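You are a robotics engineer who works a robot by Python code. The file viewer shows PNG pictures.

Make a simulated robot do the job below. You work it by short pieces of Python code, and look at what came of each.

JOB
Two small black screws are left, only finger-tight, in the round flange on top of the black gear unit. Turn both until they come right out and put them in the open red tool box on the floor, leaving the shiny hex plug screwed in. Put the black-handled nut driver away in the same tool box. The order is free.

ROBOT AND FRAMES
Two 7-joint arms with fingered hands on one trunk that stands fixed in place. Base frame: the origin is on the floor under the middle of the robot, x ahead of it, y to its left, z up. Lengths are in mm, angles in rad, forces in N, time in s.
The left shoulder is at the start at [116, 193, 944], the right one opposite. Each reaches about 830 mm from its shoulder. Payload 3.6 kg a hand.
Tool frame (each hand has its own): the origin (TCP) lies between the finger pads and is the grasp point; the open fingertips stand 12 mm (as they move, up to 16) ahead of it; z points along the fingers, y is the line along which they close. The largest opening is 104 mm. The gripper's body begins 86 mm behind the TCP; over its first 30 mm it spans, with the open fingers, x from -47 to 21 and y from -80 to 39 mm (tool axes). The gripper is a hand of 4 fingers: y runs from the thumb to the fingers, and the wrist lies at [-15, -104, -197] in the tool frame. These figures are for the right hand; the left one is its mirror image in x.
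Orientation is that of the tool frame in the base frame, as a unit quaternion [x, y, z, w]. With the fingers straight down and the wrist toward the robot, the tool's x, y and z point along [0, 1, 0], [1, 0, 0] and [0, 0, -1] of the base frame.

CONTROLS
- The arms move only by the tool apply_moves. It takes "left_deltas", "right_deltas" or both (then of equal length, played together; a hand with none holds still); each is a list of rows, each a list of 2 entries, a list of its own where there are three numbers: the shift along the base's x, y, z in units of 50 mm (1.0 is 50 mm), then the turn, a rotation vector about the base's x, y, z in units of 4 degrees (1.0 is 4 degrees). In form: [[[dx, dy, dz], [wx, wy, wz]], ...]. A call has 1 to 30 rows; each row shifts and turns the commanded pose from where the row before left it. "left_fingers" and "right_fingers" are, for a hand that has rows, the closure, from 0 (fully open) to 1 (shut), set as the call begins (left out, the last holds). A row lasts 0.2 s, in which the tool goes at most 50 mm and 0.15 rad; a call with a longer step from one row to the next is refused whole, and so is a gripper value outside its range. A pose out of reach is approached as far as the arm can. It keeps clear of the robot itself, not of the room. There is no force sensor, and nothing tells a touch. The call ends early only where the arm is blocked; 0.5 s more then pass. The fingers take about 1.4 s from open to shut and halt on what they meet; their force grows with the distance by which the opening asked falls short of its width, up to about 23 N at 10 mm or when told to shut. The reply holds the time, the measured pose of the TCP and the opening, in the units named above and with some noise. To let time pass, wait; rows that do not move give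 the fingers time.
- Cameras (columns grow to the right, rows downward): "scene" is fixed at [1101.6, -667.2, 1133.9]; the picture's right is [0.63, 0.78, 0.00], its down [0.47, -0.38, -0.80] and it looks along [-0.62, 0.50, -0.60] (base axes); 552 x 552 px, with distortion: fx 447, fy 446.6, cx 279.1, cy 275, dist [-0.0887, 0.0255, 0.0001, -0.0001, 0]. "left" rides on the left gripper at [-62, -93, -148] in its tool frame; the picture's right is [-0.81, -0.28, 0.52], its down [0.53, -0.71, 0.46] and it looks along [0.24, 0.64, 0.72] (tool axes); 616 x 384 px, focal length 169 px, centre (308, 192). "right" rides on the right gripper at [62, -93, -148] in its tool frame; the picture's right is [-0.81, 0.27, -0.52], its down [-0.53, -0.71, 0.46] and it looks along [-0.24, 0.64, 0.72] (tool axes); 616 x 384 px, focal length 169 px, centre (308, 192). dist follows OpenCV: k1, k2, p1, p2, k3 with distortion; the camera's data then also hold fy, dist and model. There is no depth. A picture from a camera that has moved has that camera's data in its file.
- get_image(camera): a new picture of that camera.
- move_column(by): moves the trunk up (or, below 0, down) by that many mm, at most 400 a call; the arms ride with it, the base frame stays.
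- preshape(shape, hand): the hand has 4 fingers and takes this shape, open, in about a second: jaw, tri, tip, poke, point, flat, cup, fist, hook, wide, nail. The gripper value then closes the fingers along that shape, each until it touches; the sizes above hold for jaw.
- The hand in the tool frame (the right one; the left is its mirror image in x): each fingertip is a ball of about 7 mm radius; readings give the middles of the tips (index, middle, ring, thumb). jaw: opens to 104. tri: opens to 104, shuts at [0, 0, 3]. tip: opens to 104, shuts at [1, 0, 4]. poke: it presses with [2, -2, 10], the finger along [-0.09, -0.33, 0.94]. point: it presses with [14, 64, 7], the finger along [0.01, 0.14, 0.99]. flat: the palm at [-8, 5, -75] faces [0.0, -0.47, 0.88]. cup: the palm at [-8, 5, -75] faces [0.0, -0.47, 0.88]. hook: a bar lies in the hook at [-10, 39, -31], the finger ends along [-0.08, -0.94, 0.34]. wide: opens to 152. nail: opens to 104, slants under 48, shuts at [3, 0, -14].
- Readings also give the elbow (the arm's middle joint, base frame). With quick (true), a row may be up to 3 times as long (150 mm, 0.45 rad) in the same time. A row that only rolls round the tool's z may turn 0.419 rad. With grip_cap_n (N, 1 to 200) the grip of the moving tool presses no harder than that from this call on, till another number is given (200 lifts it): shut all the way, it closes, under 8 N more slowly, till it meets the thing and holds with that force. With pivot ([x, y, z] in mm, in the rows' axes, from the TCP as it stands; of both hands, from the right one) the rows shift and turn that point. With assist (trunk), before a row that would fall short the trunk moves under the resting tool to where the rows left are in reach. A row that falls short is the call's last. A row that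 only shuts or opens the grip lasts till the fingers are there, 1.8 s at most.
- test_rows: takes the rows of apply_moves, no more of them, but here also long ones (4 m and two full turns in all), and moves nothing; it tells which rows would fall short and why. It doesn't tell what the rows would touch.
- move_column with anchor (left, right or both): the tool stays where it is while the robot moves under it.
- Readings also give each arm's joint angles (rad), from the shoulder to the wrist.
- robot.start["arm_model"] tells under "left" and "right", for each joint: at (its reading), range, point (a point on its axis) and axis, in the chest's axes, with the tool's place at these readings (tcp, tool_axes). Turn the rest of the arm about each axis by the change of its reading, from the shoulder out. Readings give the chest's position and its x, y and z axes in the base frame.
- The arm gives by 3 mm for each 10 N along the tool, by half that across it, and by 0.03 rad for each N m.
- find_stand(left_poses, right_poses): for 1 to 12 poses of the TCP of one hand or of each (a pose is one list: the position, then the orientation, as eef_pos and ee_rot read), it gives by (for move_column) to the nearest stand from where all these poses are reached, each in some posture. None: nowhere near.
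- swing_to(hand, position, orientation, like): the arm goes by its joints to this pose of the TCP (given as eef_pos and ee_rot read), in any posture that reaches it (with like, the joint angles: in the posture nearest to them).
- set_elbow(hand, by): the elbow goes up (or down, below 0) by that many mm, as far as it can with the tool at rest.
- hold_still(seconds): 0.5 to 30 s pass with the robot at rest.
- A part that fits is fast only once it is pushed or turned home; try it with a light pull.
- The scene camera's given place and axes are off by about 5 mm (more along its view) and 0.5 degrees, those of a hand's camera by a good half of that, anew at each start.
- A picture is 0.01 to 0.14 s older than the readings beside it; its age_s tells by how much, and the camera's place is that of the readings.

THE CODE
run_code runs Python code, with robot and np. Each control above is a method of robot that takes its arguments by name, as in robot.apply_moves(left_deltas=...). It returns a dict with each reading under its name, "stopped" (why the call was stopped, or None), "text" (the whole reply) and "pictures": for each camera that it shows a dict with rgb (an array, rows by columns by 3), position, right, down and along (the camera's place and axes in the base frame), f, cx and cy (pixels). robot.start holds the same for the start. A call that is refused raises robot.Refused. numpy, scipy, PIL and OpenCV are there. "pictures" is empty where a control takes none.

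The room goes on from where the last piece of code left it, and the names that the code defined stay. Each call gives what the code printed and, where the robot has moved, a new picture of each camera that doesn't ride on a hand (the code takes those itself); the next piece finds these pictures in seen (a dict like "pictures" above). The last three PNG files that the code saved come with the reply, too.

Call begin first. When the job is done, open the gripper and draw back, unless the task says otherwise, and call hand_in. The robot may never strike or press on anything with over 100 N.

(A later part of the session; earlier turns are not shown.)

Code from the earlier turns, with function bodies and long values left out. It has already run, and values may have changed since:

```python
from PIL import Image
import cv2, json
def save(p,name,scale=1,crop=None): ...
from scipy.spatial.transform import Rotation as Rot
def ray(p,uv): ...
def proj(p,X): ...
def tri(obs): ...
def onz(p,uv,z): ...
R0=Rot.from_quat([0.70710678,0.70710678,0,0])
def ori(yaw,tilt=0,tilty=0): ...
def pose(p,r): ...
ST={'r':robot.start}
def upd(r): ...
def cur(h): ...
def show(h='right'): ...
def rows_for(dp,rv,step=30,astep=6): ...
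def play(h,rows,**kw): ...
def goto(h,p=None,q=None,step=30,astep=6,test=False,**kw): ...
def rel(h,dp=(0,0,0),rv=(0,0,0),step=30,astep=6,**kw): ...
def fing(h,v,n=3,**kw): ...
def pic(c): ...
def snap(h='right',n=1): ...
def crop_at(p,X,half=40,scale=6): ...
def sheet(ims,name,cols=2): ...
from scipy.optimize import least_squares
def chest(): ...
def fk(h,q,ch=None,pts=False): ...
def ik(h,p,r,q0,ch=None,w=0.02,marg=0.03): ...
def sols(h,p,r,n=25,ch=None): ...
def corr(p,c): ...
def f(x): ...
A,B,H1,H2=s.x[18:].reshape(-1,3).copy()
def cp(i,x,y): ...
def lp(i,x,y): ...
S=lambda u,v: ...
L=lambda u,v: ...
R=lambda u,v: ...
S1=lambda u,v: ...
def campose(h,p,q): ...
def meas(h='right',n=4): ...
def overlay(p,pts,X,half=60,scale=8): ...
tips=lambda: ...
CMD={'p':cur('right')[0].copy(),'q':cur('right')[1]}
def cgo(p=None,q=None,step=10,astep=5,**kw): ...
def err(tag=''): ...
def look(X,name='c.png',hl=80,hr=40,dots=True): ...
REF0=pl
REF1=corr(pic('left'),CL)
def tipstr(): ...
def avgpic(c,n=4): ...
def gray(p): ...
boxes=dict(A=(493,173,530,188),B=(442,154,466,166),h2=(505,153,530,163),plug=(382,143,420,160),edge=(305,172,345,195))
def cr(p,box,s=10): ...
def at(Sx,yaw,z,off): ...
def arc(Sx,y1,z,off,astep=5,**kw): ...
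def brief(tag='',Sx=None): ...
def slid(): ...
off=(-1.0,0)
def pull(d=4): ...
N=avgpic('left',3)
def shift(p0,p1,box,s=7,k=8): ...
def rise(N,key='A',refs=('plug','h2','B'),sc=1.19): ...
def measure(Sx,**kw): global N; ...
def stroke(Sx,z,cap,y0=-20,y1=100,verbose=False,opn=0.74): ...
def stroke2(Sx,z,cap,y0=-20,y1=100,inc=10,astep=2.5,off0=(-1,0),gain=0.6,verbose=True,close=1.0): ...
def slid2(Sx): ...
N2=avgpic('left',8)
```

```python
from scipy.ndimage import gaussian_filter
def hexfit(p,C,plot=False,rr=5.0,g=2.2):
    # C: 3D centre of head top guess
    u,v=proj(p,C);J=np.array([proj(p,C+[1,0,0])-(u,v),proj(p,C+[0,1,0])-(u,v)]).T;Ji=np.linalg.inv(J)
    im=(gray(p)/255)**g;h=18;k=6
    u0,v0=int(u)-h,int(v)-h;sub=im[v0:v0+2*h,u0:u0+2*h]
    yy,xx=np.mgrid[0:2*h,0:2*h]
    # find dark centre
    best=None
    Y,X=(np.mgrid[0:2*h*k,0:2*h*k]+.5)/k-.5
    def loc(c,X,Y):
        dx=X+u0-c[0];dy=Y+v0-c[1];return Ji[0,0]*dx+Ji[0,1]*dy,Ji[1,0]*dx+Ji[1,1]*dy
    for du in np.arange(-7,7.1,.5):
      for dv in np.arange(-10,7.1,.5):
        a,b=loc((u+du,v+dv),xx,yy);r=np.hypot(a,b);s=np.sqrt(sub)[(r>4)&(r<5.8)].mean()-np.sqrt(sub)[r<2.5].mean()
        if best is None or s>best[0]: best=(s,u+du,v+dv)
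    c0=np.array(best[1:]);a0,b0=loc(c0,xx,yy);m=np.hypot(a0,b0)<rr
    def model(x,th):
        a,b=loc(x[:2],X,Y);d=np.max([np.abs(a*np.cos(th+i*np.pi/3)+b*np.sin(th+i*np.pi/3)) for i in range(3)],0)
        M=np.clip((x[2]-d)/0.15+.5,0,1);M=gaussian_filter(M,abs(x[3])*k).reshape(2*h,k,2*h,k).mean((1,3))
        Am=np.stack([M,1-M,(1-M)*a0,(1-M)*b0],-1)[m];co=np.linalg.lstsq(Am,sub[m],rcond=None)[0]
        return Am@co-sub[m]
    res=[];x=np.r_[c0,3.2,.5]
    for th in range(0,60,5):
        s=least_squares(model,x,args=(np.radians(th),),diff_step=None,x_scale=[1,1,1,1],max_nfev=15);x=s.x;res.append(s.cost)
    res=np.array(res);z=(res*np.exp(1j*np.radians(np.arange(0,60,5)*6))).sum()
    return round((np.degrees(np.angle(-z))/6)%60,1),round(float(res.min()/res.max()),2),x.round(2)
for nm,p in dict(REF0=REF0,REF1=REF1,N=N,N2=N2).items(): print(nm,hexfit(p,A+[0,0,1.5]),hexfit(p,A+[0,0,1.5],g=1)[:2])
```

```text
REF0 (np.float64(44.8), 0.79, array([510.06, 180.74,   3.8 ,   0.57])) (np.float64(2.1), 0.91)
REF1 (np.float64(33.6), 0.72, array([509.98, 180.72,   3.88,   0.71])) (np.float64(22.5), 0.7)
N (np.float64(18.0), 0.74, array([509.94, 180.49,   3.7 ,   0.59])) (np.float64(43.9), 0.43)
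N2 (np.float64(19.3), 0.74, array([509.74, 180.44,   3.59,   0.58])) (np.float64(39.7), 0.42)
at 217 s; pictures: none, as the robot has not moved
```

```python
cgo([640,-170,730],ori(20),step=25,astep=7)
LSIDE=(cur('left')[0].copy(),cur('left')[1])
qT=ori(0);pT=A+np.array([107,114,-40])
print(goto('left',pT+[0,30,40],qT,test=True))
goto('left',LSIDE[0]+[0,30,40]);goto('left',pT+[0,30,40],qT);goto('left',pT,qT);upd(robot.hold_still(seconds=0.5));show('left')
T0=avgpic('left',8);save(T0,'l.png',2);print(proj(T0,A),proj(T0,B))
def rect(p,C,half=12,s=30):
    g=np.linspace(half,-half,2*half*s);Xg,Yg=np.meshgrid(g,g,indexing='ij')
    d=np.stack([Xg+C[0],Yg+C[1],np.full_like(Xg,C[2])],-1)-p['position']
    z=d@p['along'];u=p['cx']+p['f']*(d@p['right'])/z;v=p['cy']+p['f']*(d@p['down'])/z
    a=cv2.remap(p['rgb'],u.astype(np.float32),v.astype(np.float32),cv2.INTER_CUBIC)
    return Image.fromarray(a).point(lambda v:255*(v/255)**0.7)
sheet([rect(T0,A),rect(T0,B)],'c.png')
```

```text
every row is in reach
left fingertips at the last pose, as now bent (base frame): [[764.0, 133.0, 692.0], [762.0, 149.0, 693.0], [759.0, 164.0, 698.0], [787.0, 119.0, 654.0]]
t 223.5 left [767.7 107.8 595.1] ypr [-0.3  0.1  0.4] w 0.0 j [ 2.07  0.38 -1.39  1.07  0.86 -1.04  0.81] elb [422.5, 279.1, 811.5] trunk [-125.0, 411.0]
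[568.10908814 277.86150978] [560.85326058 150.62762845]
at 223 s; pictures: scene, l.png, c.png
```

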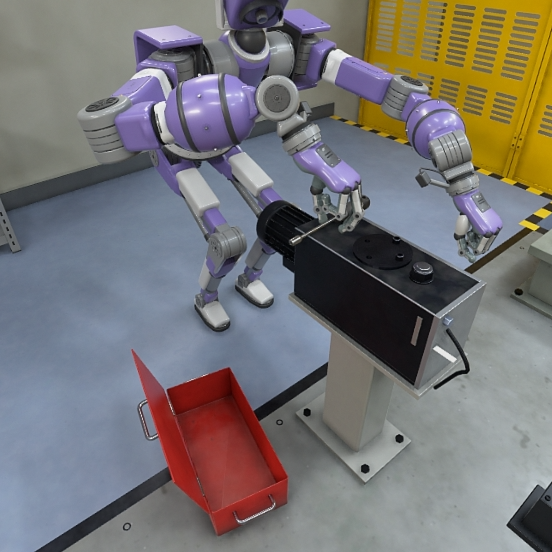

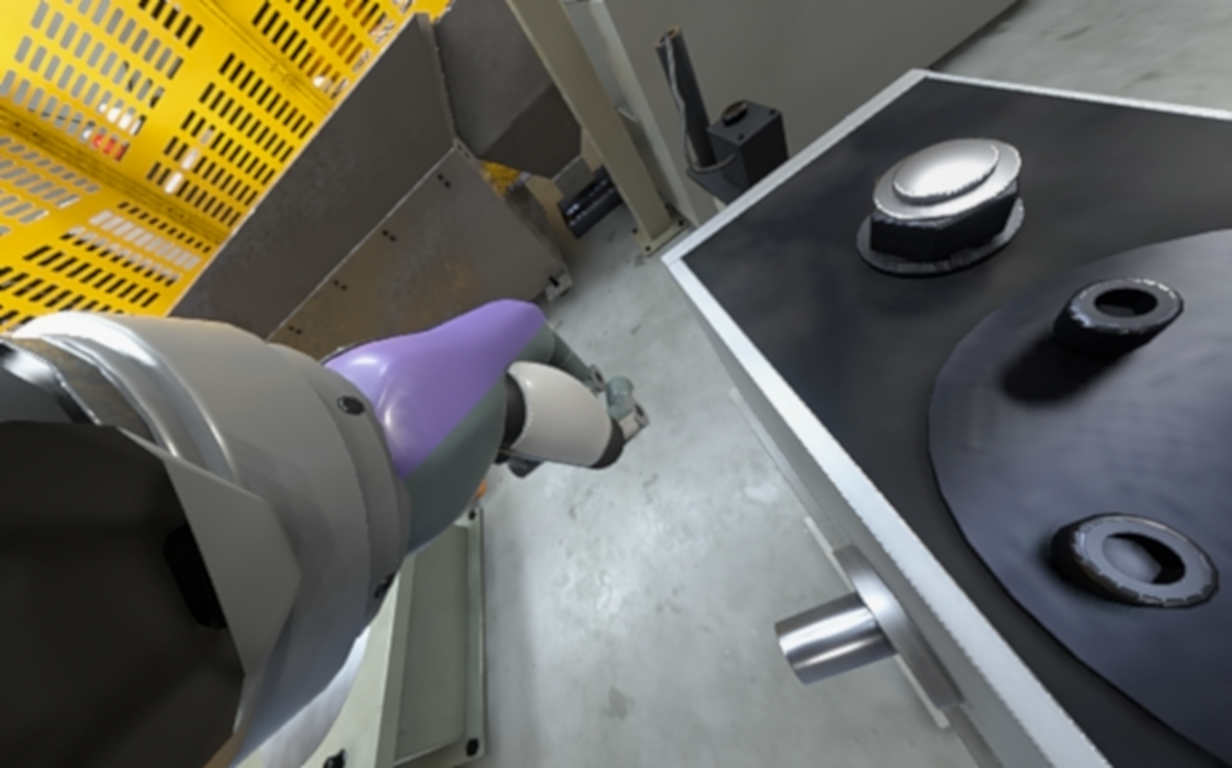

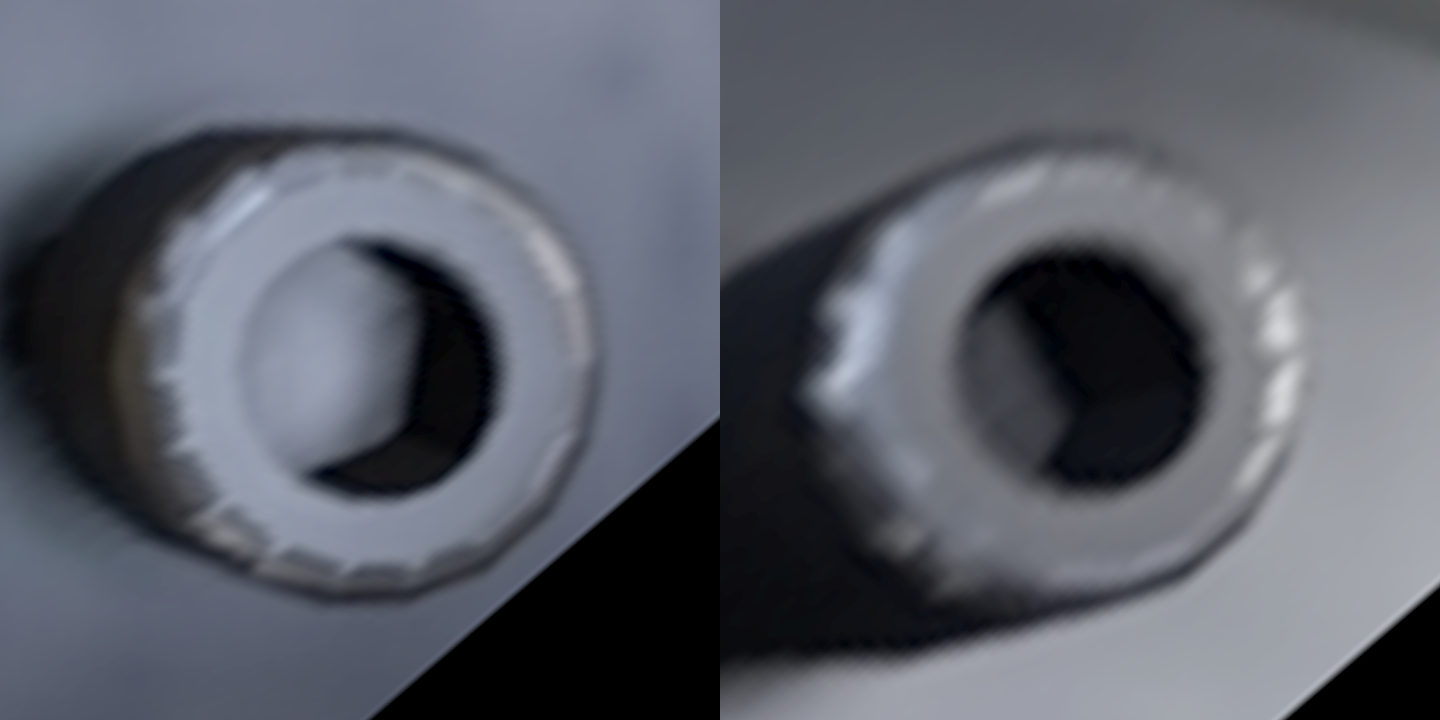

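```python
def left_to(p,q):
    goto('left',p,q,step=30,astep=7)
def topview(Sx=None,n=6):
    y=(CMD['q']*R0.inv()).as_euler('ZYX',degrees=True)[0]
    cgo(CMD['p']*[1,1,0]+[0,0,700],None,step=15)
    cgo([640,-170,730],ori(20),step=30,astep=8)
    left_to(pT,qT);upd(robot.hold_still(seconds=0.5));T=avgpic('left',n)
    left_to(pT+[0,130,0],qT)
    return T
def approach(Sx,yaw): cgo(*at(Sx,yaw,700,off),step=30,astep=8)
left_to(pT+[0,130,0],qT)
approach(A,20)
print(stroke2(A,638.2,14,y0=20,y1=50,off0=(-1.5,0),gain=0))
fing('right',0.74,4)
T1=topview()
sheet([rect(T0,A),rect(T1,A)],'c.png')
```

```text
pre yaw 19.6 z 638.0 scr [-1.9  0.7] dtool [ 0.8 -1.8  0.2] w 27.6 [8.7, 19.5, 3.8] [-9.2, 21.4, 5.0] [0.2, -20.1, 3.2]
closed yaw 19.6 z 637.5 scr [-1.7 -0. ] dtool [ 0.7 -1.1  0.7] w 5.0 [9.7, 8.5, 4.2] [-8.7, 9.3, 4.6] [-0.2, -12.5, 2.2]
o=[-1.1 -1.1] yaw 29.2 z 637.6 scr [-1.1 -0.3] dtool [ 0.  -0.8  0.6] w 4.9 [10.5, 8.4, 4.9] [-8.9, 8.0, 3.8] [2.2, -13.7, 3.4]
o=[-1.1 -1.1] yaw 39.4 z 637.4 scr [-1.2 -0.5] dtool [ 0.1 -0.6  0.8] w 5.6 [9.3, 9.4, 3.8] [-8.9, 8.0, 3.8] [3.1, -12.2, 3.7]
o=[-1.1 -1.1] yaw 49.7 z 638.4 scr [-0.2 -0.6] dtool [-0.9 -0.6 -0.2] w 5.9 [9.3, 9.4, 3.8] [-8.8, 8.9, 4.5] [3.1, -12.2, 3.7]
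ok
at 243 s; pictures: scene, c.png
```

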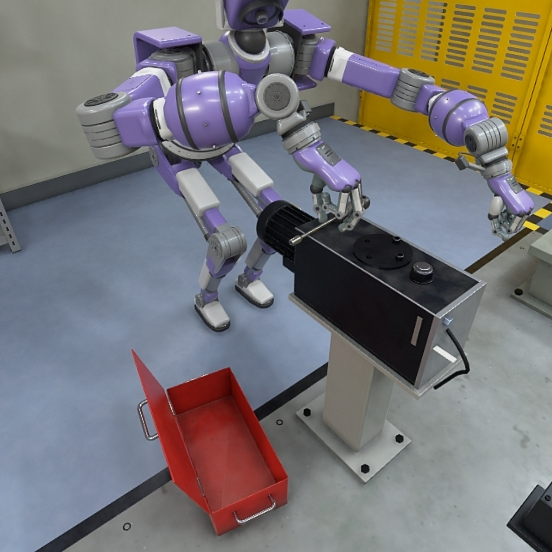

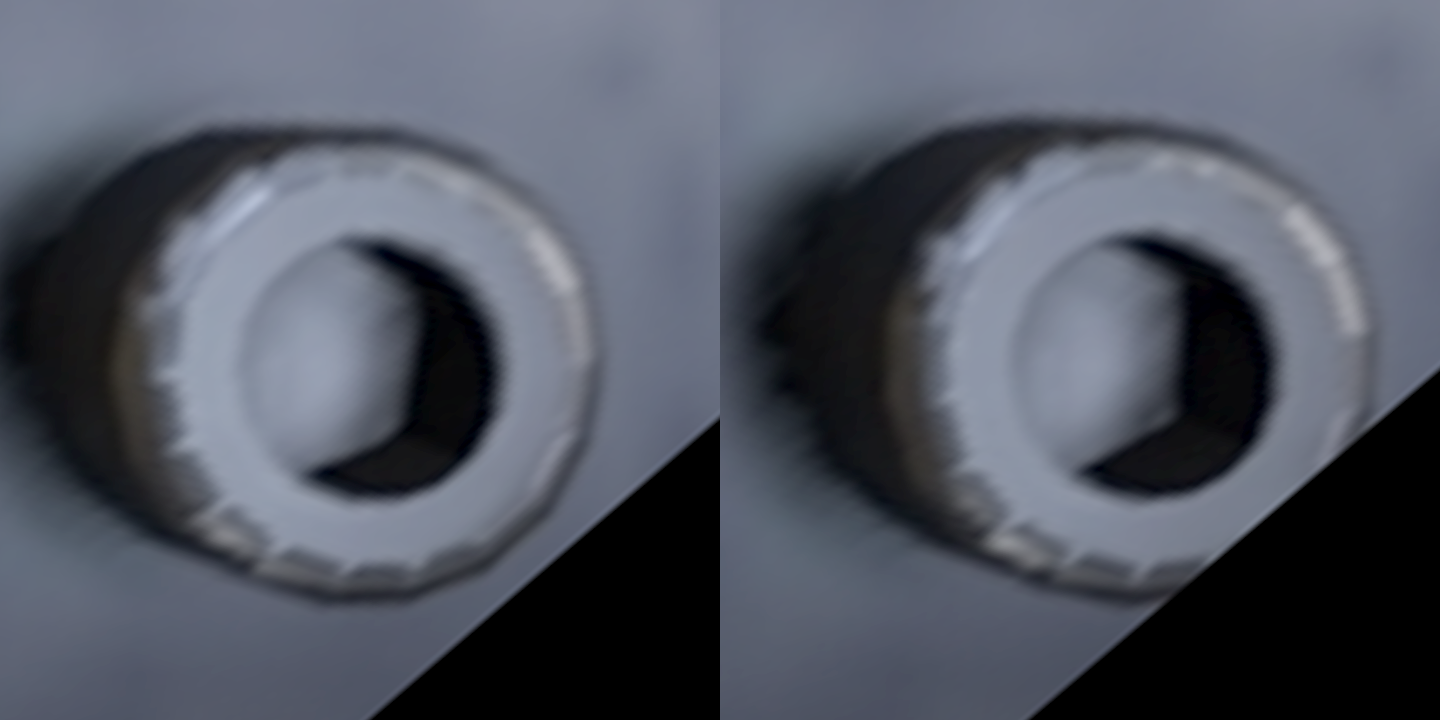

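```python
def stroke3(Sx,z,cap,y0=-20,y1=100,inc=10,astep=2.5,sx=-2.0,sy=0,gain=0.5,dz=-1.0,verbose=True,close=1.0):
    o=np.array([sx,sy],float)
    arc(Sx,y0,z+12,o,astep=8);cgo(*at(Sx,y0,z+1,o),step=3)
    for i in range(3):
        p,q=cur('right');s=q.inv().apply(Sx-p)[:2];e=s-np.array([sx,sy])
        if np.abs(e).max()<0.7: break
        o=o-e*0.6;cgo(*at(Sx,y0,z+1,o))
    cgo(*at(Sx,y0,z,o))
    if verbose: brief('pre')
    r=fing('right',close,6,grip_cap_n=cap);brief('closed')
    if slid2(Sx) or r['right_grip_width']>15: return 'bad'
    y=y0;o=np.array([sx,sy],float)
    while y<y1-1e-6:
        y=min(y1,y+inc);arc(Sx,y,z+dz,o,astep=astep)
        if verbose: brief(f'o={o.round(1)}')
        if slid2(Sx): brief('slide');return 'slid'
        p,q=cur('right');s=q.inv().apply(Sx-p)[:2]
        o[0]=np.clip(o[0]-gain*(s[0]-sx),sx-3,sx+2)
    return 'ok'
def slid2(Sx):
    t=ST['r']['right_fingertips'];p,q=cur('right');s=q.inv().apply(Sx-p)[:2]
    return abs(s[0])>4.5 or t[3][1]>-7.5 or t[3][0]<-5 or t[3][0]>7.5
approach(A,-10)
print(stroke3(A,638.2,14,y0=-10,y1=80,sx=-1.5))
fing('right',0.74,4)
pT=pT+np.array([-6,-3,0])
T2=topview()
sheet([rect(T1,A),rect(T2,A)],'c.png')
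```

```text
pre yaw -10.2 z 637.5 scr [-2.7  0.5] dtool [ 0.7 -0.7  0.7] w 28.9 [8.9, 21.4, 4.0] [-8.4, 21.7, 3.8] [-0.5, -21.1, 2.4]
closed yaw -10.1 z 637.5 scr [-3.   0.9] dtool [ 1.  -1.1  0.7] w 7.8 [9.4, 9.4, 3.6] [-9.6, 9.5, 4.1] [0.4, -12.8, 3.9]
o=[-1.5  0. ] yaw -0.5 z 639.6 scr [-1.2  0. ] dtool [-0.3 -0.1 -2.4] w 8.2 [8.5, 10.0, 3.9] [-7.3, 8.6, 3.6] [1.5, -12.1, 2.6]
o=[-1.6  0. ] yaw 9.7 z 637.5 scr [-0.4  0.5] dtool [-1.2 -0.5 -0.3] w 7.8 [8.5, 10.0, 3.9] [-9.2, 9.5, 3.5] [2.4, -12.0, 2.1]
o=[-2.2  0. ] yaw 19.5 z 638.5 scr [-2.   0.3] dtool [-0.2 -0.3 -1.3] w 8.8 [8.5, 10.0, 3.9] [-9.8, 8.2, 3.3] [3.6, -11.8, 1.7]
o=[-2.  0.] yaw 29.3 z 638.5 scr [-2.1  0.2] dtool [ 0.2 -0.2 -1.3] w 8.9 [8.5, 10.0, 3.9] [-10.1, 9.2, 2.5] [2.1, -10.7, 1.6]
o=[-1.7  0. ] yaw 39.4 z 638.4 scr [-1.9 -0.2] dtool [ 0.3  0.2 -1.2] w 9.1 [8.5, 10.0, 3.9] [-10.1, 9.2, 2.5] [2.1, -10.7, 1.6]
o=[-1.5  0. ] yaw 49.4 z 638.4 scr [-1.7 -0.6] dtool [ 0.3  0.6 -1.2] w 9.2 [9.4, 8.8, 4.2] [-10.1, 9.2, 2.5] [2.1, -12.3, 2.2]
o=[-1.3  0. ] yaw 59.7 z 638.5 scr [-1.4 -0.9] dtool [ 0.1  0.9 -1.3] w 9.2 [9.6, 9.4, 2.5] [-10.1, 9.2, 2.5] [2.1, -12.3, 2.2]
o=[-1.4  0. ] yaw 69.5 z 638.5 scr [-1.2 -1. ] dtool [-0.2  1.  -1.3] w 9.2 [9.6, 9.4, 2.5] [-10.1, 9.2, 2.5] [1.1, -12.0, 2.5]
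o=[-1.5  0. ] yaw 79.7 z 637.7 scr [-1.7 -0.5] dtool [ 0.1  0.5 -0.5] w 9.8 [9.6, 9.4, 2.5] [-10.1, 9.2, 2.5] [1.1, -12.0, 2.5]
ok
at 269 s; pictures: scene, c.png
```

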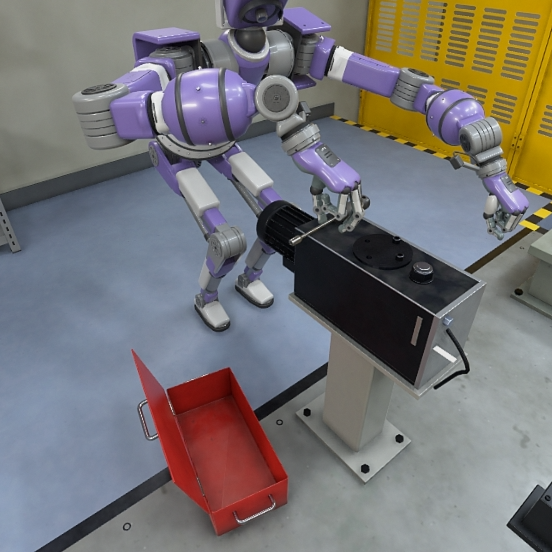

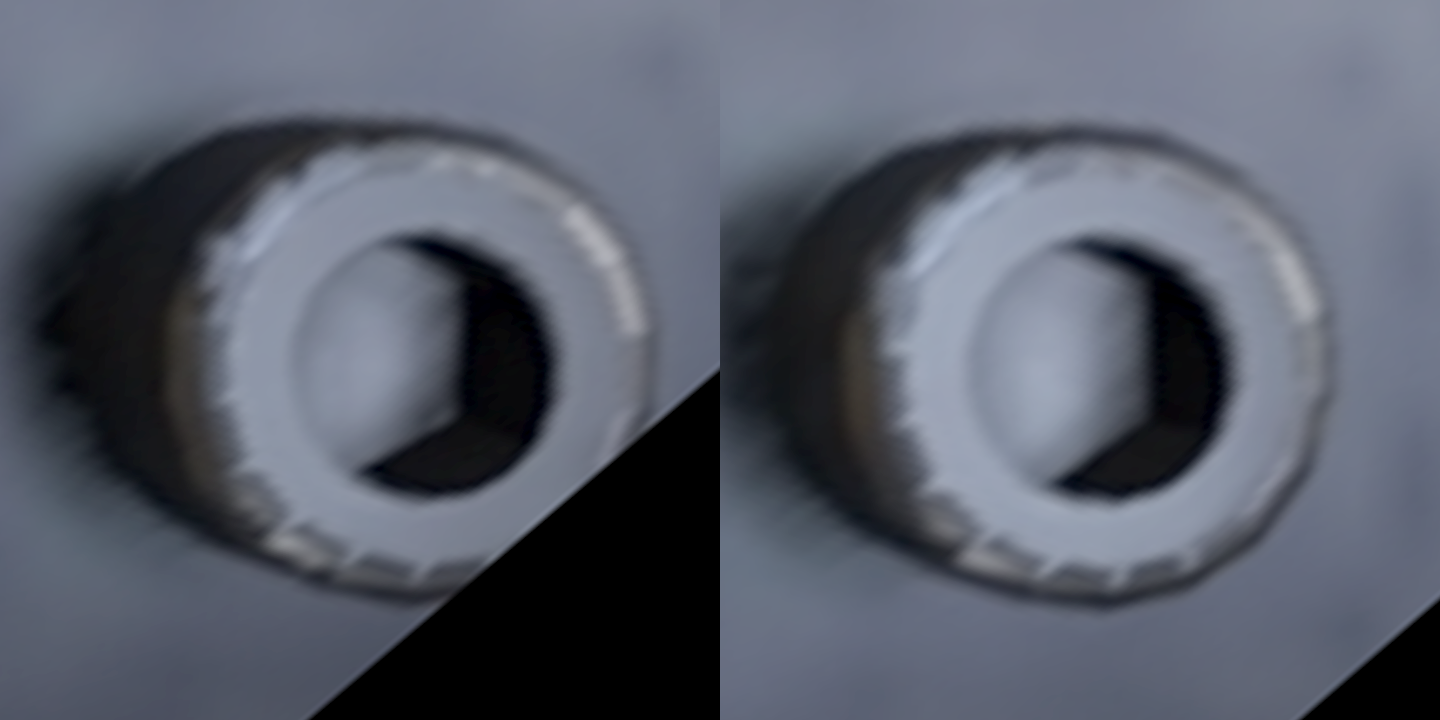

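```python
left_to(LSIDE[0]+[0,40,20],LSIDE[1]);left_to(*LSIDE);upd(robot.hold_still(seconds=0.5));show('left')
approach(A,10)
print(measure(A))
for k in boxes: print(k,shift(REF1,N,boxes[k],s=12))
sheet([cr(p,(430,145,550,210),8) for p in (REF1,N)],'c.png',1)
```

```text
t 272.8 left [800.4  91.2 607.7] ypr [-29.9 -24.9 -24.2] w 0.0 j [ 1.9   0.26 -0.78  0.44  1.93 -0.85 -0.95] elb [418.9, 251.6, 777.3] trunk [-125.0, 411.0]
(0.4, 0.99)
A (array([ 3.83646  , -1.0470839], dtype=float32), 0.99)
B (array([ 2.2247791, -0.5029936], dtype=float32), 0.98)
h2 (array([ 3.546732  , -0.91361713], dtype=float32), 0.99)
plug (array([ 1.2512169 , -0.31122398], dtype=float32), 0.98)
edge (array([0.57303333, 0.11389732], dtype=float32), 0.99)
at 276 s; pictures: scene, c.png
```

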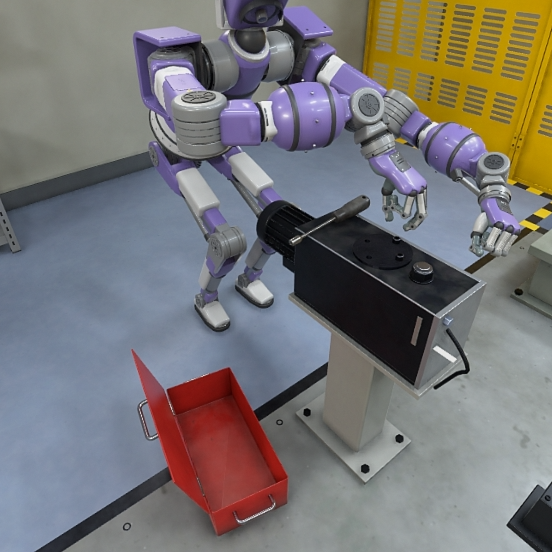

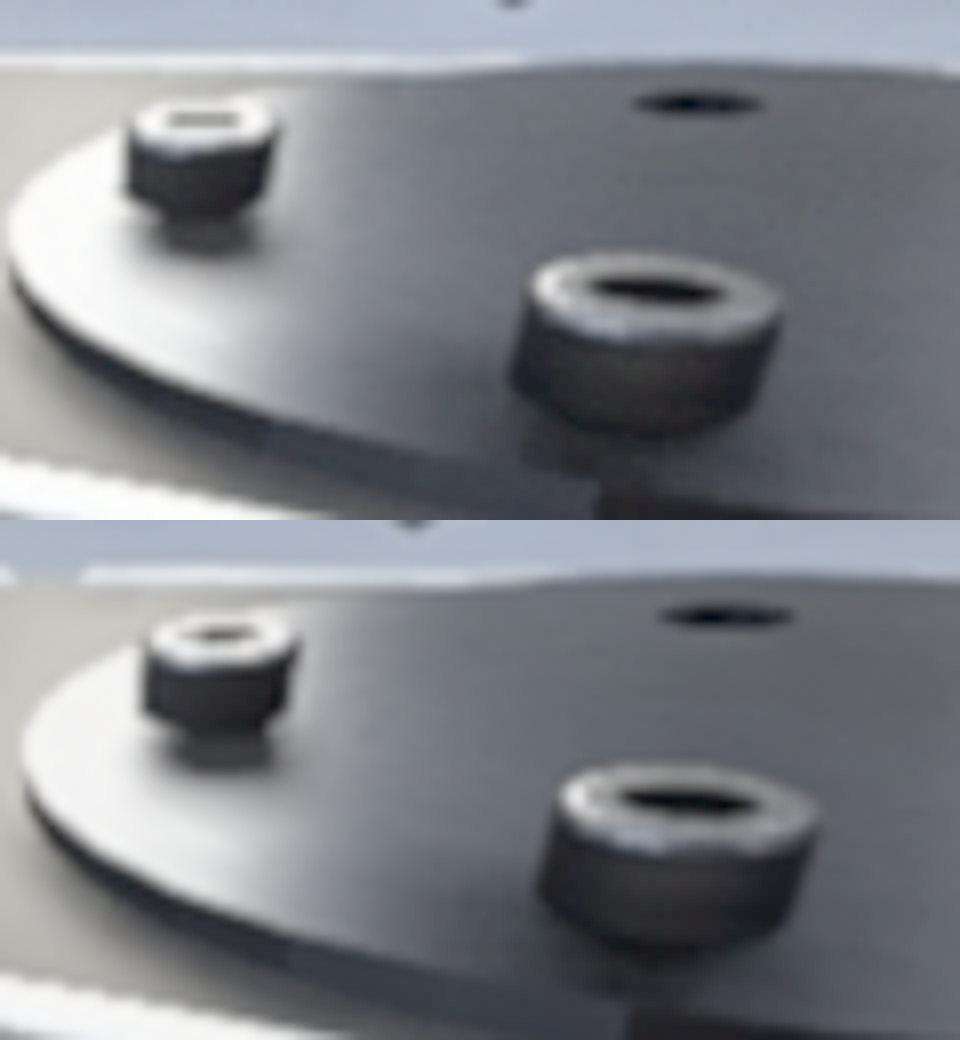

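```python
REF1=avgpic('left',8)
boxes=dict(A=(497,172,534,187),B=(444,153,468,165),h2=(508,152,533,162),plug=(383,143,421,160),edge=(305,172,345,195))
def finish(opn=0.74):
    cgo(CMD['p']+[0,0,1],None)
    d=pull();print('pull',d)
    if d[0]>2.6: return 'free'
    cgo(CMD['p']-[0,0,4],None,step=2);fing('right',opn,4);return 'ok'
for i in range(2):
    s_=stroke3(A,638.2,14,y0=-20,y1=100,sx=-1.5,verbose=(i==0));print(s_)
    if s_!='ok': fing('right',0.74,4)
    elif finish()=='free': print('FREE');break
    print('rise',measure(A))
show()
```

```text
pre yaw -20.4 z 638.1 scr [-1.2  0.2] dtool [-0.8  0.5  0.1] w 28.2 [8.7, 20.4, 3.5] [-8.7, 21.2, 4.4] [0.8, -22.5, 2.7]
closed yaw -20.2 z 638.2 scr [-1.8  1.7] dtool [-0.1 -1.  -0. ] w 9.2 [8.4, 9.7, 4.6] [-9.5, 9.3, 3.1] [-0.2, -11.7, 2.8]
o=[-1.5  0. ] yaw -10.4 z 637.9 scr [-0.6  1.1] dtool [-0.9 -1.1 -0.7] w 9.1 [8.4, 9.7, 4.6] [-9.5, 8.9, 3.4] [2.3, -11.8, 2.9]
o=[-1.9  0. ] yaw -0.6 z 637.8 scr [-0.4  1.4] dtool [-1.5 -1.4 -0.6] w 9.1 [9.5, 10.6, 4.4] [-9.5, 8.9, 3.4] [2.3, -12.0, 2.1]
o=[-2.5  0. ] yaw 9.2 z 637.8 scr [-1.3  1.2] dtool [-1.1 -1.1 -0.6] w 8.8 [10.3, 9.9, 3.5] [-8.4, 10.2, 2.6] [2.2, -10.1, 1.5]
o=[-2.6  0. ] yaw 19.5 z 637.7 scr [-1.8  0.7] dtool [-0.8 -0.7 -0.5] w 9.3 [9.5, 9.7, 2.9] [-8.4, 10.2, 2.6] [2.2, -11.7, 2.2]
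o=[-2.4  0. ] yaw 29.3 z 637.7 scr [-1.8  0.8] dtool [-0.6 -0.7 -0.5] w 9.8 [9.5, 9.7, 2.9] [-8.4, 10.2, 2.6] [0.7, -10.7, 2.2]
o=[-2.3  0. ] yaw 39.3 z 637.7 scr [-1.6  0.6] dtool [-0.7 -0.6 -0.5] w 9.9 [9.5, 9.7, 2.9] [-9.0, 10.7, 3.2] [0.7, -10.7, 2.2]
o=[-2.2  0. ] yaw 49.7 z 637.9 scr [-1.8  0.9] dtool [-0.4 -0.9 -0.7] w 9.7 [9.5, 9.0, 3.0] [-9.7, 11.3, 3.1] [-0.1, -11.3, 2.4]
o=[-2.1  0. ] yaw 59.5 z 637.8 scr [-1.7  0.8] dtool [-0.4 -0.8 -0.6] w 9.2 [9.5, 9.0, 3.0] [-10.2, 11.6, 4.0] [-1.4, -10.7, 2.0]
o=[-2.  0.] yaw 69.6 z 637.5 scr [-0.7  0.2] dtool [-1.3 -0.2 -0.3] w 8.4 [8.7, 8.0, 4.0] [-8.9, 12.1, 4.6] [-1.4, -10.7, 2.0]
o=[-2.4  0. ] yaw 79.3 z 637.4 scr [-0.5 -0.1] dtool [-1.9  0.2 -0.2] w 9.1 [9.0, 9.3, 3.6] [-8.9, 10.8, 3.4] [-1.4, -10.7, 2.0]
o=[-2.9  0. ] yaw 89.5 z 637.2 scr [-1.4 -0.3] dtool [-1.4  0.3  0. ] w 8.9 [9.0, 9.3, 3.6] [-8.6, 12.2, 4.5] [-1.4, -10.7, 2.0]
o=[-2.9  0. ] yaw 99.5 z 636.9 scr [-1.6 -0.2] dtool [-1.3  0.2  0.3] w 10.2 [8.0, 8.8, 2.9] [-9.9, 11.7, 3.0] [-0.6, -11.1, 1.9]
ok
pull yaw 99.8 z 637.6 scr [-1.4 -0.6] dtool [-1.5  0.6  4.6] w 9.3 [8.0, 8.8, 2.9] [-9.0, 12.2, 4.8] [-0.7, -10.7, 3.1]
pull (np.float64(0.6), np.float64(-0.4))
rise (0.53, 0.99)
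closed yaw -20.2 z 639.0 scr [-0.7  1.2] dtool [-0.8 -1.2 -0.8] w 8.0 [8.5, 10.8, 3.4] [-8.9, 9.9, 3.1] [0.1, -12.2, 2.8]
slide yaw 9.6 z 637.0 scr [ 0.1 -0.4] dtool [-3.   0.4  0.2] w 5.4 [9.6, 11.1, 4.2] [-8.5, 7.5, 3.2] [-8.2, -3.0, -0.1]
slid
rise (0.47, 0.99)
t 315.4 right [661.3  -5.9 680.9] ypr [ 9.8 -0.1 -0.2] w 26.0 j [ 2.39  0.42 -1.67  1.62  1.03 -1.18  1.17] elb [429.5, -293.8, 901.6] trunk [-125.0, 411.0]
at 315 s; pictures: scene
```

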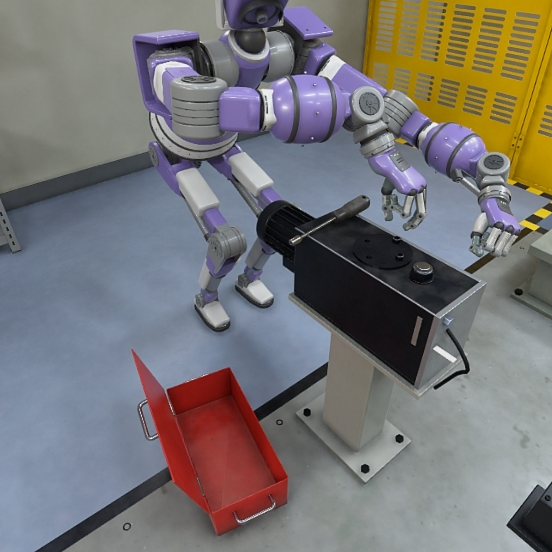

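```python
for i in range(3):
    s_=stroke3(A,638.5,9,y0=-20,y1=100,sx=-2.0,verbose=(i==0),dz=-0.5);print(s_);brief('end')
    if finish()=='free': print('FREE');break
    print('rise',measure(A))
show()
```

```text
pre yaw -20.4 z 639.1 scr [-2.1 -0.1] dtool [ 0.1  0.1 -0.6] w 26.0 [8.4, 21.9, 4.8] [-9.0, 21.3, 4.1] [0.0, -22.8, 3.0]
closed yaw -20.4 z 639.0 scr [-2.  -0.2] dtool [ 0.   0.2 -0.5] w 6.0 [9.2, 9.6, 4.6] [-8.1, 9.0, 4.1] [0.5, -14.8, 2.1]
o=[-2.  0.] yaw -10.3 z 639.2 scr [-1.4 -0.5] dtool [-0.6  0.5 -1.2] w 5.7 [10.0, 8.5, 5.2] [-7.2, 8.1, 3.5] [0.5, -13.9, 2.3]
o=[-2.3  0. ] yaw -0.7 z 637.5 scr [-2.3  0.1] dtool [ 0.1 -0.1  0.5] w 6.4 [8.9, 10.3, 4.7] [-10.1, 7.3, 3.6] [2.6, -13.4, 2.9]
o=[-2.1  0. ] yaw 9.8 z 637.8 scr [-0.2  1.1] dtool [-1.9 -1.1  0.2] w 5.4 [8.9, 11.3, 5.4] [-8.5, 7.7, 3.2] [-2.3, -12.4, 2.8]
o=[-3.  0.] yaw 19.4 z 637.7 scr [-0.1  1.1] dtool [-2.9 -1.1  0.3] w 6.3 [8.9, 11.3, 5.4] [-9.5, 7.2, 3.4] [-0.2, -12.1, 2.9]
o=[-4.  0.] yaw 29.1 z 639.3 scr [ 1.1 -0.5] dtool [-5.1  0.5 -1.3] w 7.0 [9.2, 11.3, 5.4] [-9.5, 7.2, 3.4] [-1.8, -12.0, 1.9]
o=[-5.  0.] yaw 39.2 z 639.6 scr [ 1.2 -0.6] dtool [-6.2  0.6 -1.5] w 4.8 [9.2, 11.3, 5.4] [-9.5, 7.2, 3.4] [-0.3, -10.0, 2.8]
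o=[-5.  0.] yaw 49.3 z 638.8 scr [2.1 1.3] dtool [-7.1 -1.2 -0.7] w 5.6 [9.2, 11.3, 5.4] [-9.3, 7.6, 4.2] [0.2, -11.0, 2.8]
o=[-5.  0.] yaw 59.3 z 638.8 scr [2.6 1.8] dtool [-7.5 -1.8 -0.7] w 5.8 [9.2, 11.3, 5.4] [-9.0, 7.2, 4.2] [1.0, -11.0, 3.4]
o=[-5.  0.] yaw 69.3 z 638.7 scr [0.6 0. ] dtool [-5.6  0.  -0.6] w 5.6 [9.2, 11.3, 5.4] [-9.0, 7.2, 4.2] [0.0, -10.7, 3.4]
o=[-5.  0.] yaw 78.9 z 638.8 scr [ 0.8 -0.1] dtool [-5.7  0.2 -0.7] w 5.4 [9.2, 11.3, 5.4] [-10.4, 7.8, 4.1] [0.0, -10.7, 3.4]
o=[-5.  0.] yaw 89.2 z 638.9 scr [0.8 0.5] dtool [-5.8 -0.5 -0.8] w 5.7 [9.1, 12.7, 5.3] [-9.7, 6.5, 5.0] [0.3, -10.0, 2.0]
o=[-5.  0.] yaw 98.8 z 639.4 scr [0.6 0.9] dtool [-5.5 -0.8 -1.3] w 5.7 [9.1, 12.7, 5.3] [-10.2, 6.2, 3.6] [2.0, -10.5, 1.9]
ok
end yaw 98.8 z 639.4 scr [0.6 0.9] dtool [-5.5 -0.8 -1.3] w 5.7 [9.1, 12.7, 5.3] [-10.2, 6.2, 3.6] [2.0, -10.5, 1.9]
pull yaw 98.9 z 639.8 scr [0.5 1.4] dtool [-5.4 -1.4  3.3] w 5.6 [10.2, 13.2, 5.5] [-10.6, 7.2, 3.9] [2.0, -10.5, 1.9]
pull (np.float64(0.4), np.float64(0.2))
rise (0.6, 0.99)
closed yaw -20.1 z 640.2 scr [-1.2 -0.3] dtool [-0.8  1.1 -1.7] w 6.0 [8.8, 10.4, 3.6] [-8.1, 8.6, 3.9] [-0.2, -12.9, 2.6]
ok
end yaw 98.8 z 639.1 scr [4.1 1.7] dtool [-9.  -1.6 -0.9] w 5.5 [9.1, 13.5, 5.3] [-9.1, 3.2, 1.7] [0.2, -10.2, 2.6]
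pull yaw 99.1 z 639.4 scr [4.  2.3] dtool [-8.8 -2.2  3.8] w 5.5 [9.0, 15.4, 4.6] [-9.1, 3.2, 1.7] [1.0, -9.3, 1.3]
pull (np.float64(0.3), np.float64(1.0))
rise (0.64, 0.99)
closed yaw -20.1 z 638.4 scr [-2.6  1. ] dtool [-0.9 -0.1  0.1] w 6.7 [9.0, 8.1, 4.2] [-8.5, 11.3, 3.0] [-0.9, -12.9, 2.4]
slide yaw 99.9 z 639.6 scr [-4.8 -0.8] dtool [ 0.9  0.8 -1.6] w 6.0 [8.1, 3.4, 2.7] [-8.6, 14.2, 3.7] [1.8, -10.3, 3.3]
slid
end yaw 99.9 z 639.6 scr [-4.8 -0.8] dtool [ 0.9  0.8 -1.6] w 6.0 [8.1, 3.4, 2.7] [-8.6, 14.2, 3.7] [1.8, -10.3, 3.3]
pull yaw 100.0 z 639.7 scr [-4.7 -1.3] dtool [0.8 1.3 3.3] w 6.3 [8.6, 3.9, 3.3] [-8.5, 13.9, 4.3] [0.4, -10.6, 1.9]
pull (np.float64(0.1), np.float64(0.3))
rise (0.79, 0.99)
t 397.8 right [661.4  -7.3 682.1] ypr [ 9.8 -0.5  0.1] w 27.6 j [ 2.65  0.36 -2.03  1.63  1.18 -0.94  1.32] elb [425.5, -278.7, 966.3] trunk [-125.0, 411.0]
at 398 s; pictures: scene
```

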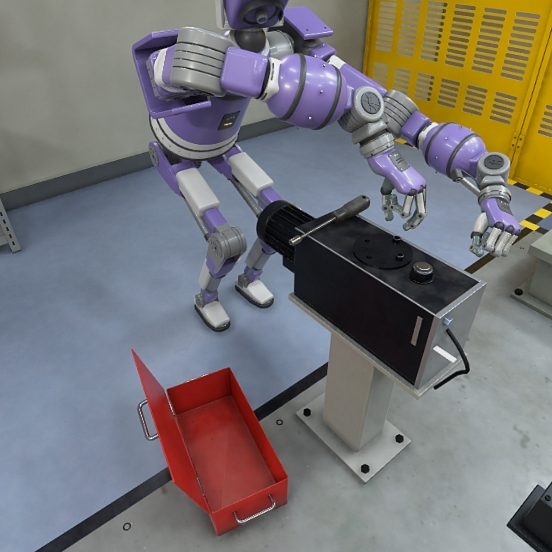

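```python
def elbow_fix(zt=840):
    e=ST['r']['right_elbow'][2]
    if e>zt+45: upd(robot.set_elbow(hand='right',by=float(zt-e)))
def scr(Sx):
    p,q=cur('right');return q.inv().apply(Sx-p)[:2]
def dtool():
    p,q=cur('right');return q.inv().apply(p-CMD['p'])
def stroke4(Sx,z,cap,y0=-20,y1=100,inc=10,astep=2.5,sx=-1.5,sy=0.5,gain=0.4,dz=-1.0,verbose=True,close=0.96):
    o=np.array([sx,sy],float)
    arc(Sx,y0,z+12,o,astep=8);cgo(*at(Sx,y0,z+1.5,o),step=3)
    for i in range(3):
        e=scr(Sx)-np.array([sx,sy])
        if np.abs(e).max()<0.7: break
        o=o-e*0.6;cgo(*at(Sx,y0,z+1.5,o))
    cgo(*at(Sx,y0,z,o))
    if verbose: brief('pre')
    r=fing('right',close,6,grip_cap_n=cap);brief('closed')
    if r['right_grip_width']>15: return 'bad',0
    y=y0;o=np.array([sx,sy],float)
    while y<y1-1e-6:
        y=min(y1,y+inc);arc(Sx,y,z+dz,o,astep=astep)
        if verbose: brief(f'o={o.round(1)}')
        t=ST['r']['right_fingertips'];s=scr(Sx)
        if s[0]>2.2 or s[0]<-4.5 or np.linalg.norm(dtool()[:2])>4 or t[3][1]>-7.5 or t[3][0]<-4.5: brief('slide');return 'slid',y-y0
        o[0]=np.clip(o[0]-gain*(s[0]-sx),sx-1.2,sx+1.2)
    return 'ok',y-y0
for i in range(2):
    elbow_fix()
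    s_=stroke4(A,638.0,16,verbose=True);print(s_)
    if finish()=='free': print('FREE');break
    print('rise',measure(A))
```

```text
pre yaw -20.2 z 638.7 scr [-1.2 -0.7] dtool [-1.4  1.1 -0.7] w 27.6 [8.8, 20.6, 5.0] [-8.7, 20.7, 4.7] [0.2, -21.5, 2.4]
closed yaw -20.2 z 638.7 scr [-0.4  1.4] dtool [-2.3 -0.9 -0.7] w 11.3 [7.9, 10.9, 3.1] [-8.3, 9.8, 2.6] [0.0, -12.7, 1.8]
o=[-1.5  0.5] yaw -10.2 z 637.6 scr [-0.1  1.4] dtool [-1.4 -0.9 -0.6] w 11.6 [8.2, 12.0, 3.7] [-8.7, 9.2, 2.0] [1.7, -12.1, 2.7]
o=[-2.1  0.5] yaw -0.6 z 637.3 scr [0.  2.4] dtool [-2.1 -1.8 -0.3] w 11.5 [7.8, 12.0, 3.7] [-8.3, 8.4, 2.7] [2.7, -11.6, 1.8]
o=[-2.7  0.5] yaw 9.4 z 637.3 scr [-0.4  2.2] dtool [-2.3 -1.7 -0.3] w 11.2 [9.1, 11.4, 4.1] [-9.4, 7.9, 1.3] [2.7, -11.6, 1.8]
o=[-2.7  0.5] yaw 19.2 z 637.5 scr [-0.7  2. ] dtool [-2.  -1.5 -0.5] w 11.2 [9.6, 10.8, 3.3] [-9.4, 9.3, 1.8] [1.3, -10.5, 2.1]
o=[-2.7  0.5] yaw 29.5 z 637.2 scr [0.9 1.5] dtool [-3.5 -1.  -0.2] w 11.2 [9.1, 11.5, 4.8] [-8.4, 9.4, 1.9] [-6.2, -8.0, 1.0]
slide yaw 29.5 z 637.2 scr [0.9 1.5] dtool [-3.5 -1.  -0.2] w 11.2 [9.1, 11.5, 4.8] [-8.4, 9.4, 1.9] [-6.2, -8.0, 1.0]
('slid', 50)
pull yaw 29.6 z 639.1 scr [1.8 0.2] dtool [-4.5  0.3  2.9] w 10.1 [10.1, 11.3, 3.8] [-8.4, 9.4, 1.9] [-3.4, -8.6, 1.0]
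pull (np.float64(1.5), np.float64(1.4))
rise (1.0, 0.99)
pre yaw -20.1 z 639.4 scr [-0.2  0.8] dtool [-2.3 -0.8 -1.4] w 27.3 [9.3, 20.2, 3.8] [-8.5, 20.9, 4.1] [-0.5, -20.9, 3.6]
closed yaw -20.1 z 639.1 scr [-0.3  1.3] dtool [-2.2 -1.3 -1.1] w 10.7 [8.5, 9.9, 3.7] [-8.8, 9.7, 3.6] [0.0, -11.8, 2.0]
o=[-1.5  0.5] yaw -10.6 z 639.7 scr [-0.1  1. ] dtool [-1.4 -0.5 -2.7] w 9.9 [7.2, 12.0, 4.0] [-8.8, 9.7, 3.6] [1.5, -11.2, 1.3]
o=[-2.   0.5] yaw -0.6 z 639.5 scr [-0.5  0.9] dtool [-1.5 -0.4 -2.5] w 10.5 [8.6, 12.5, 4.5] [-9.3, 8.4, 3.4] [1.5, -11.2, 1.3]
o=[-2.4  0.5] yaw 9.8 z 639.6 scr [-0.7  1.2] dtool [-1.8 -0.8 -2.6] w 10.2 [8.2, 11.7, 3.9] [-9.2, 9.6, 2.6] [1.5, -11.2, 1.3]
o=[-2.7  0.5] yaw 19.8 z 639.5 scr [-1.2  1.1] dtool [-1.4 -0.6 -2.5] w 10.2 [10.1, 11.0, 3.7] [-8.1, 11.3, 3.5] [1.0, -11.0, 1.9]
o=[-2.7  0.5] yaw 29.5 z 639.1 scr [-3.1  0.9] dtool [ 0.4 -0.4 -2.1] w 10.7 [10.1, 11.0, 3.7] [-8.9, 11.6, 2.9] [0.6, -10.9, 2.0]
o=[-2.1  0.5] yaw 39.3 z 638.9 scr [-2.9  0.6] dtool [ 0.9 -0.1 -1.9] w 11.6 [8.8, 9.8, 2.4] [-8.9, 11.6, 2.9] [0.3, -10.1, 2.1]
o=[-1.5  0.5] yaw 49.7 z 639.2 scr [-0.9  1.9] dtool [-0.6 -1.4 -2.2] w 10.7 [8.8, 9.8, 2.4] [-10.4, 11.4, 2.8] [0.3, -10.1, 2.1]
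o=[-1.7  0.5] yaw 59.6 z 639.2 scr [-0.9  1.9] dtool [-0.8 -1.4 -2.2] w 10.7 [8.8, 9.8, 2.4] [-10.4, 11.4, 2.8] [0.3, -10.1, 2.1]
o=[-2.   0.5] yaw 69.6 z 639.2 scr [-1.2  1.8] dtool [-0.7 -1.3 -2.2] w 10.6 [8.7, 9.6, 4.4] [-9.4, 12.3, 4.0] [0.3, -10.1, 2.1]
o=[-2.1  0.5] yaw 79.7 z 639.3 scr [-1.5  1.5] dtool [-0.6 -1.  -2.3] w 10.6 [8.1, 9.4, 4.5] [-9.4, 12.3, 4.0] [-0.2, -10.9, 1.9]
o=[-2.1  0.5] yaw 89.8 z 639.3 scr [-1.7  0.4] dtool [-0.3  0.1 -2.3] w 10.6 [7.5, 10.7, 2.8] [-9.4, 12.3, 4.0] [-0.2, -10.9, 1.9]
o=[-2.   0.5] yaw 99.6 z 639.8 scr [-1.9  0.4] dtool [-0.   0.1 -2.8] w 11.1 [7.1, 8.6, 2.4] [-7.7, 12.5, 2.6] [-0.2, -10.9, 1.9]
('ok', 120)
pull yaw 99.6 z 638.8 scr [-1.4  0.2] dtool [-0.5  0.3  3.2] w 10.7 [7.7, 8.7, 3.3] [-8.5, 13.7, 3.8] [-0.2, -10.9, 1.9]
pull (np.float64(-1.1), np.float64(-1.4))
rise (1.32, 0.99)
at 444 s; pictures: scene
```

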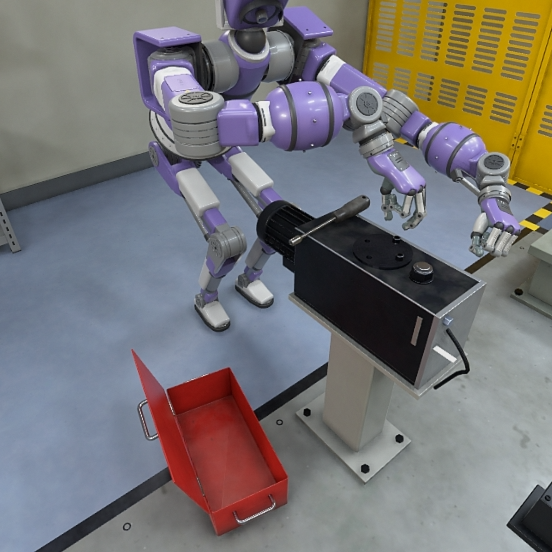

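```python
def finish(opn=0.74,d=4.5):
    zc=CMD['p'][2]
    cgo(CMD['p']+[0,0,1+d],None,step=2);upd(robot.hold_still(seconds=0.5))
    lag=CMD['p'][2]-cur('right')[0][2];print('   pull lag',round(lag,1),'w',ST['r']['right_grip_width'])
    if lag<1.8: return 'free'
    cgo(CMD['p']-[0,0,d],None,step=2);fing('right',opn,4);return 'ok'
res=None
for i in range(4):
    elbow_fix()
    s_=stroke4(A,638.0,16,verbose=False,sx=-2.0,inc=15);print(s_);brief('end')
    res=finish()
    if res=='free': print('FREE');break
    print('rise',measure(A))
if res=='free': _=look(A)
else: sheet([cr(p,(430,145,550,210),8) for p in (REF1,N)],'c.png',1)
```

```text
closed yaw -20.3 z 639.9 scr [-0.3  2.4] dtool [-2.2 -1.6 -1.9] w 10.7 [8.9, 11.2, 4.5] [-9.5, 10.2, 1.7] [-0.5, -11.5, 2.4]
slide yaw 24.4 z 639.4 scr [1.  1.3] dtool [-4.1 -0.7 -2.4] w 12.1 [9.1, 11.6, 2.4] [-8.6, 9.1, 2.0] [-2.0, -11.1, 1.6]
('slid', 45)
end yaw 24.4 z 639.4 scr [1.  1.3] dtool [-4.1 -0.7 -2.4] w 12.1 [9.1, 11.6, 2.4] [-8.6, 9.1, 2.0] [-2.0, -11.1, 1.6]
   pull lag -3.9 w 6.4
FREE
at 457 s; pictures: scene, c.png
```

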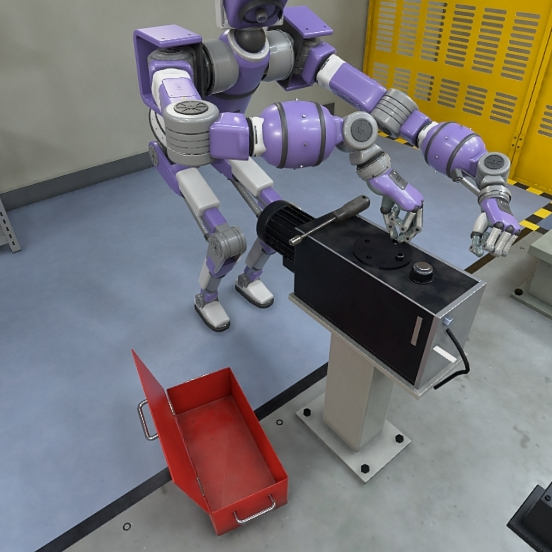

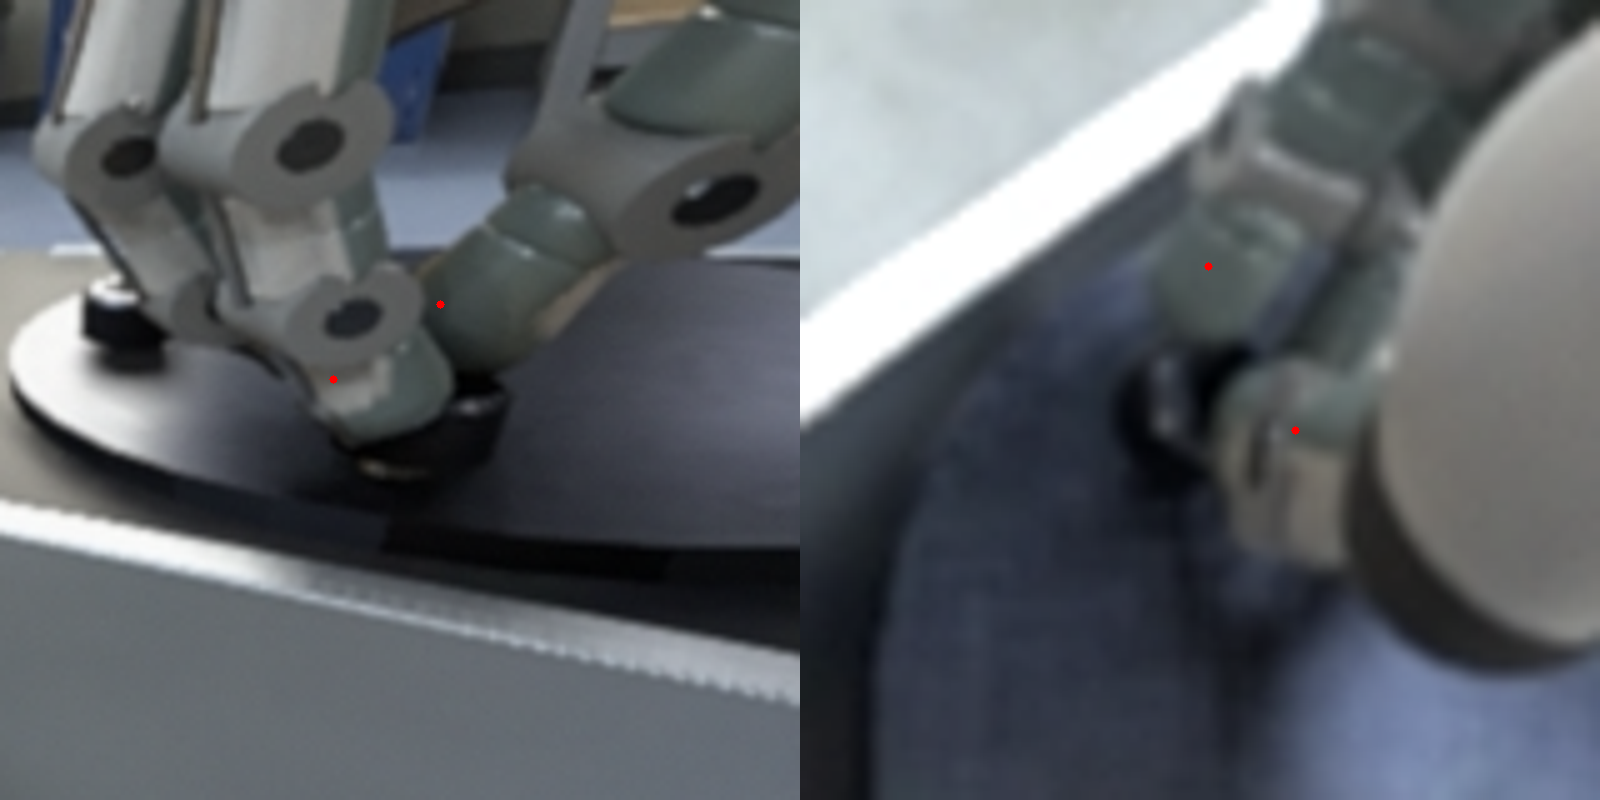

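```python
fing('right',0.74,4);brief('open')
print('rise',measure(A))
def recal(Sx,z=660,yaws=(-20,10,40,70,40,10,-20,10),show_=True):
    ds=[];rs=[]
    for y in yaws:
        arc(Sx,y,z,off,astep=8);p,q=cur('right');ds.append(p-CMD['p']);rs.append((q*CMD['q'].inv()).as_rotvec())
    ds=np.array(ds)
    if show_: print(ds.round(1).T,np.degrees(np.mean(rs,0)).round(2))
    CMD['p']=CMD['p']+ds.mean(0);CMD['q']=Rot.from_rotvec(np.mean(rs,0))*CMD['q'];return ds.mean(0).round(1)
print(recal(A));print(recal(A))
```

```text
open yaw 24.7 z 643.7 scr [-2.3  1.6] dtool [-0.9 -1.1 -1.2] w 27.6 [9.4, 20.6, 3.3] [-9.4, 21.5, 3.6] [0.8, -22.5, 3.1]
rise (1.41, 0.99)
[[-0.5 -0.6 -0.2 -0.5 -0.4 -0.9 -1.4 -1.4]
 [-0.9 -1.6 -1.8 -1.5 -2.2 -1.8 -2.  -1.6]
 [ 1.6  1.5  1.8  1.2  1.7  1.8  1.3  2.8]] [-0.1  -0.2  -0.25]
[-0.7 -1.7  1.7]
[[ 1.9  2.9  0.1 -0.4 -0.5 -1.  -0.3  0.5]
 [ 0.9  0.4  0.4 -0.8 -1.2 -1.  -0.5  0.4]
 [-0.2  0.   0.2  0.8  0.6  0.4  0.6  0.6]] [ 0.08 -0.04  0.04]
[ 0.4 -0.2  0.4]
at 479 s; pictures: scene
```

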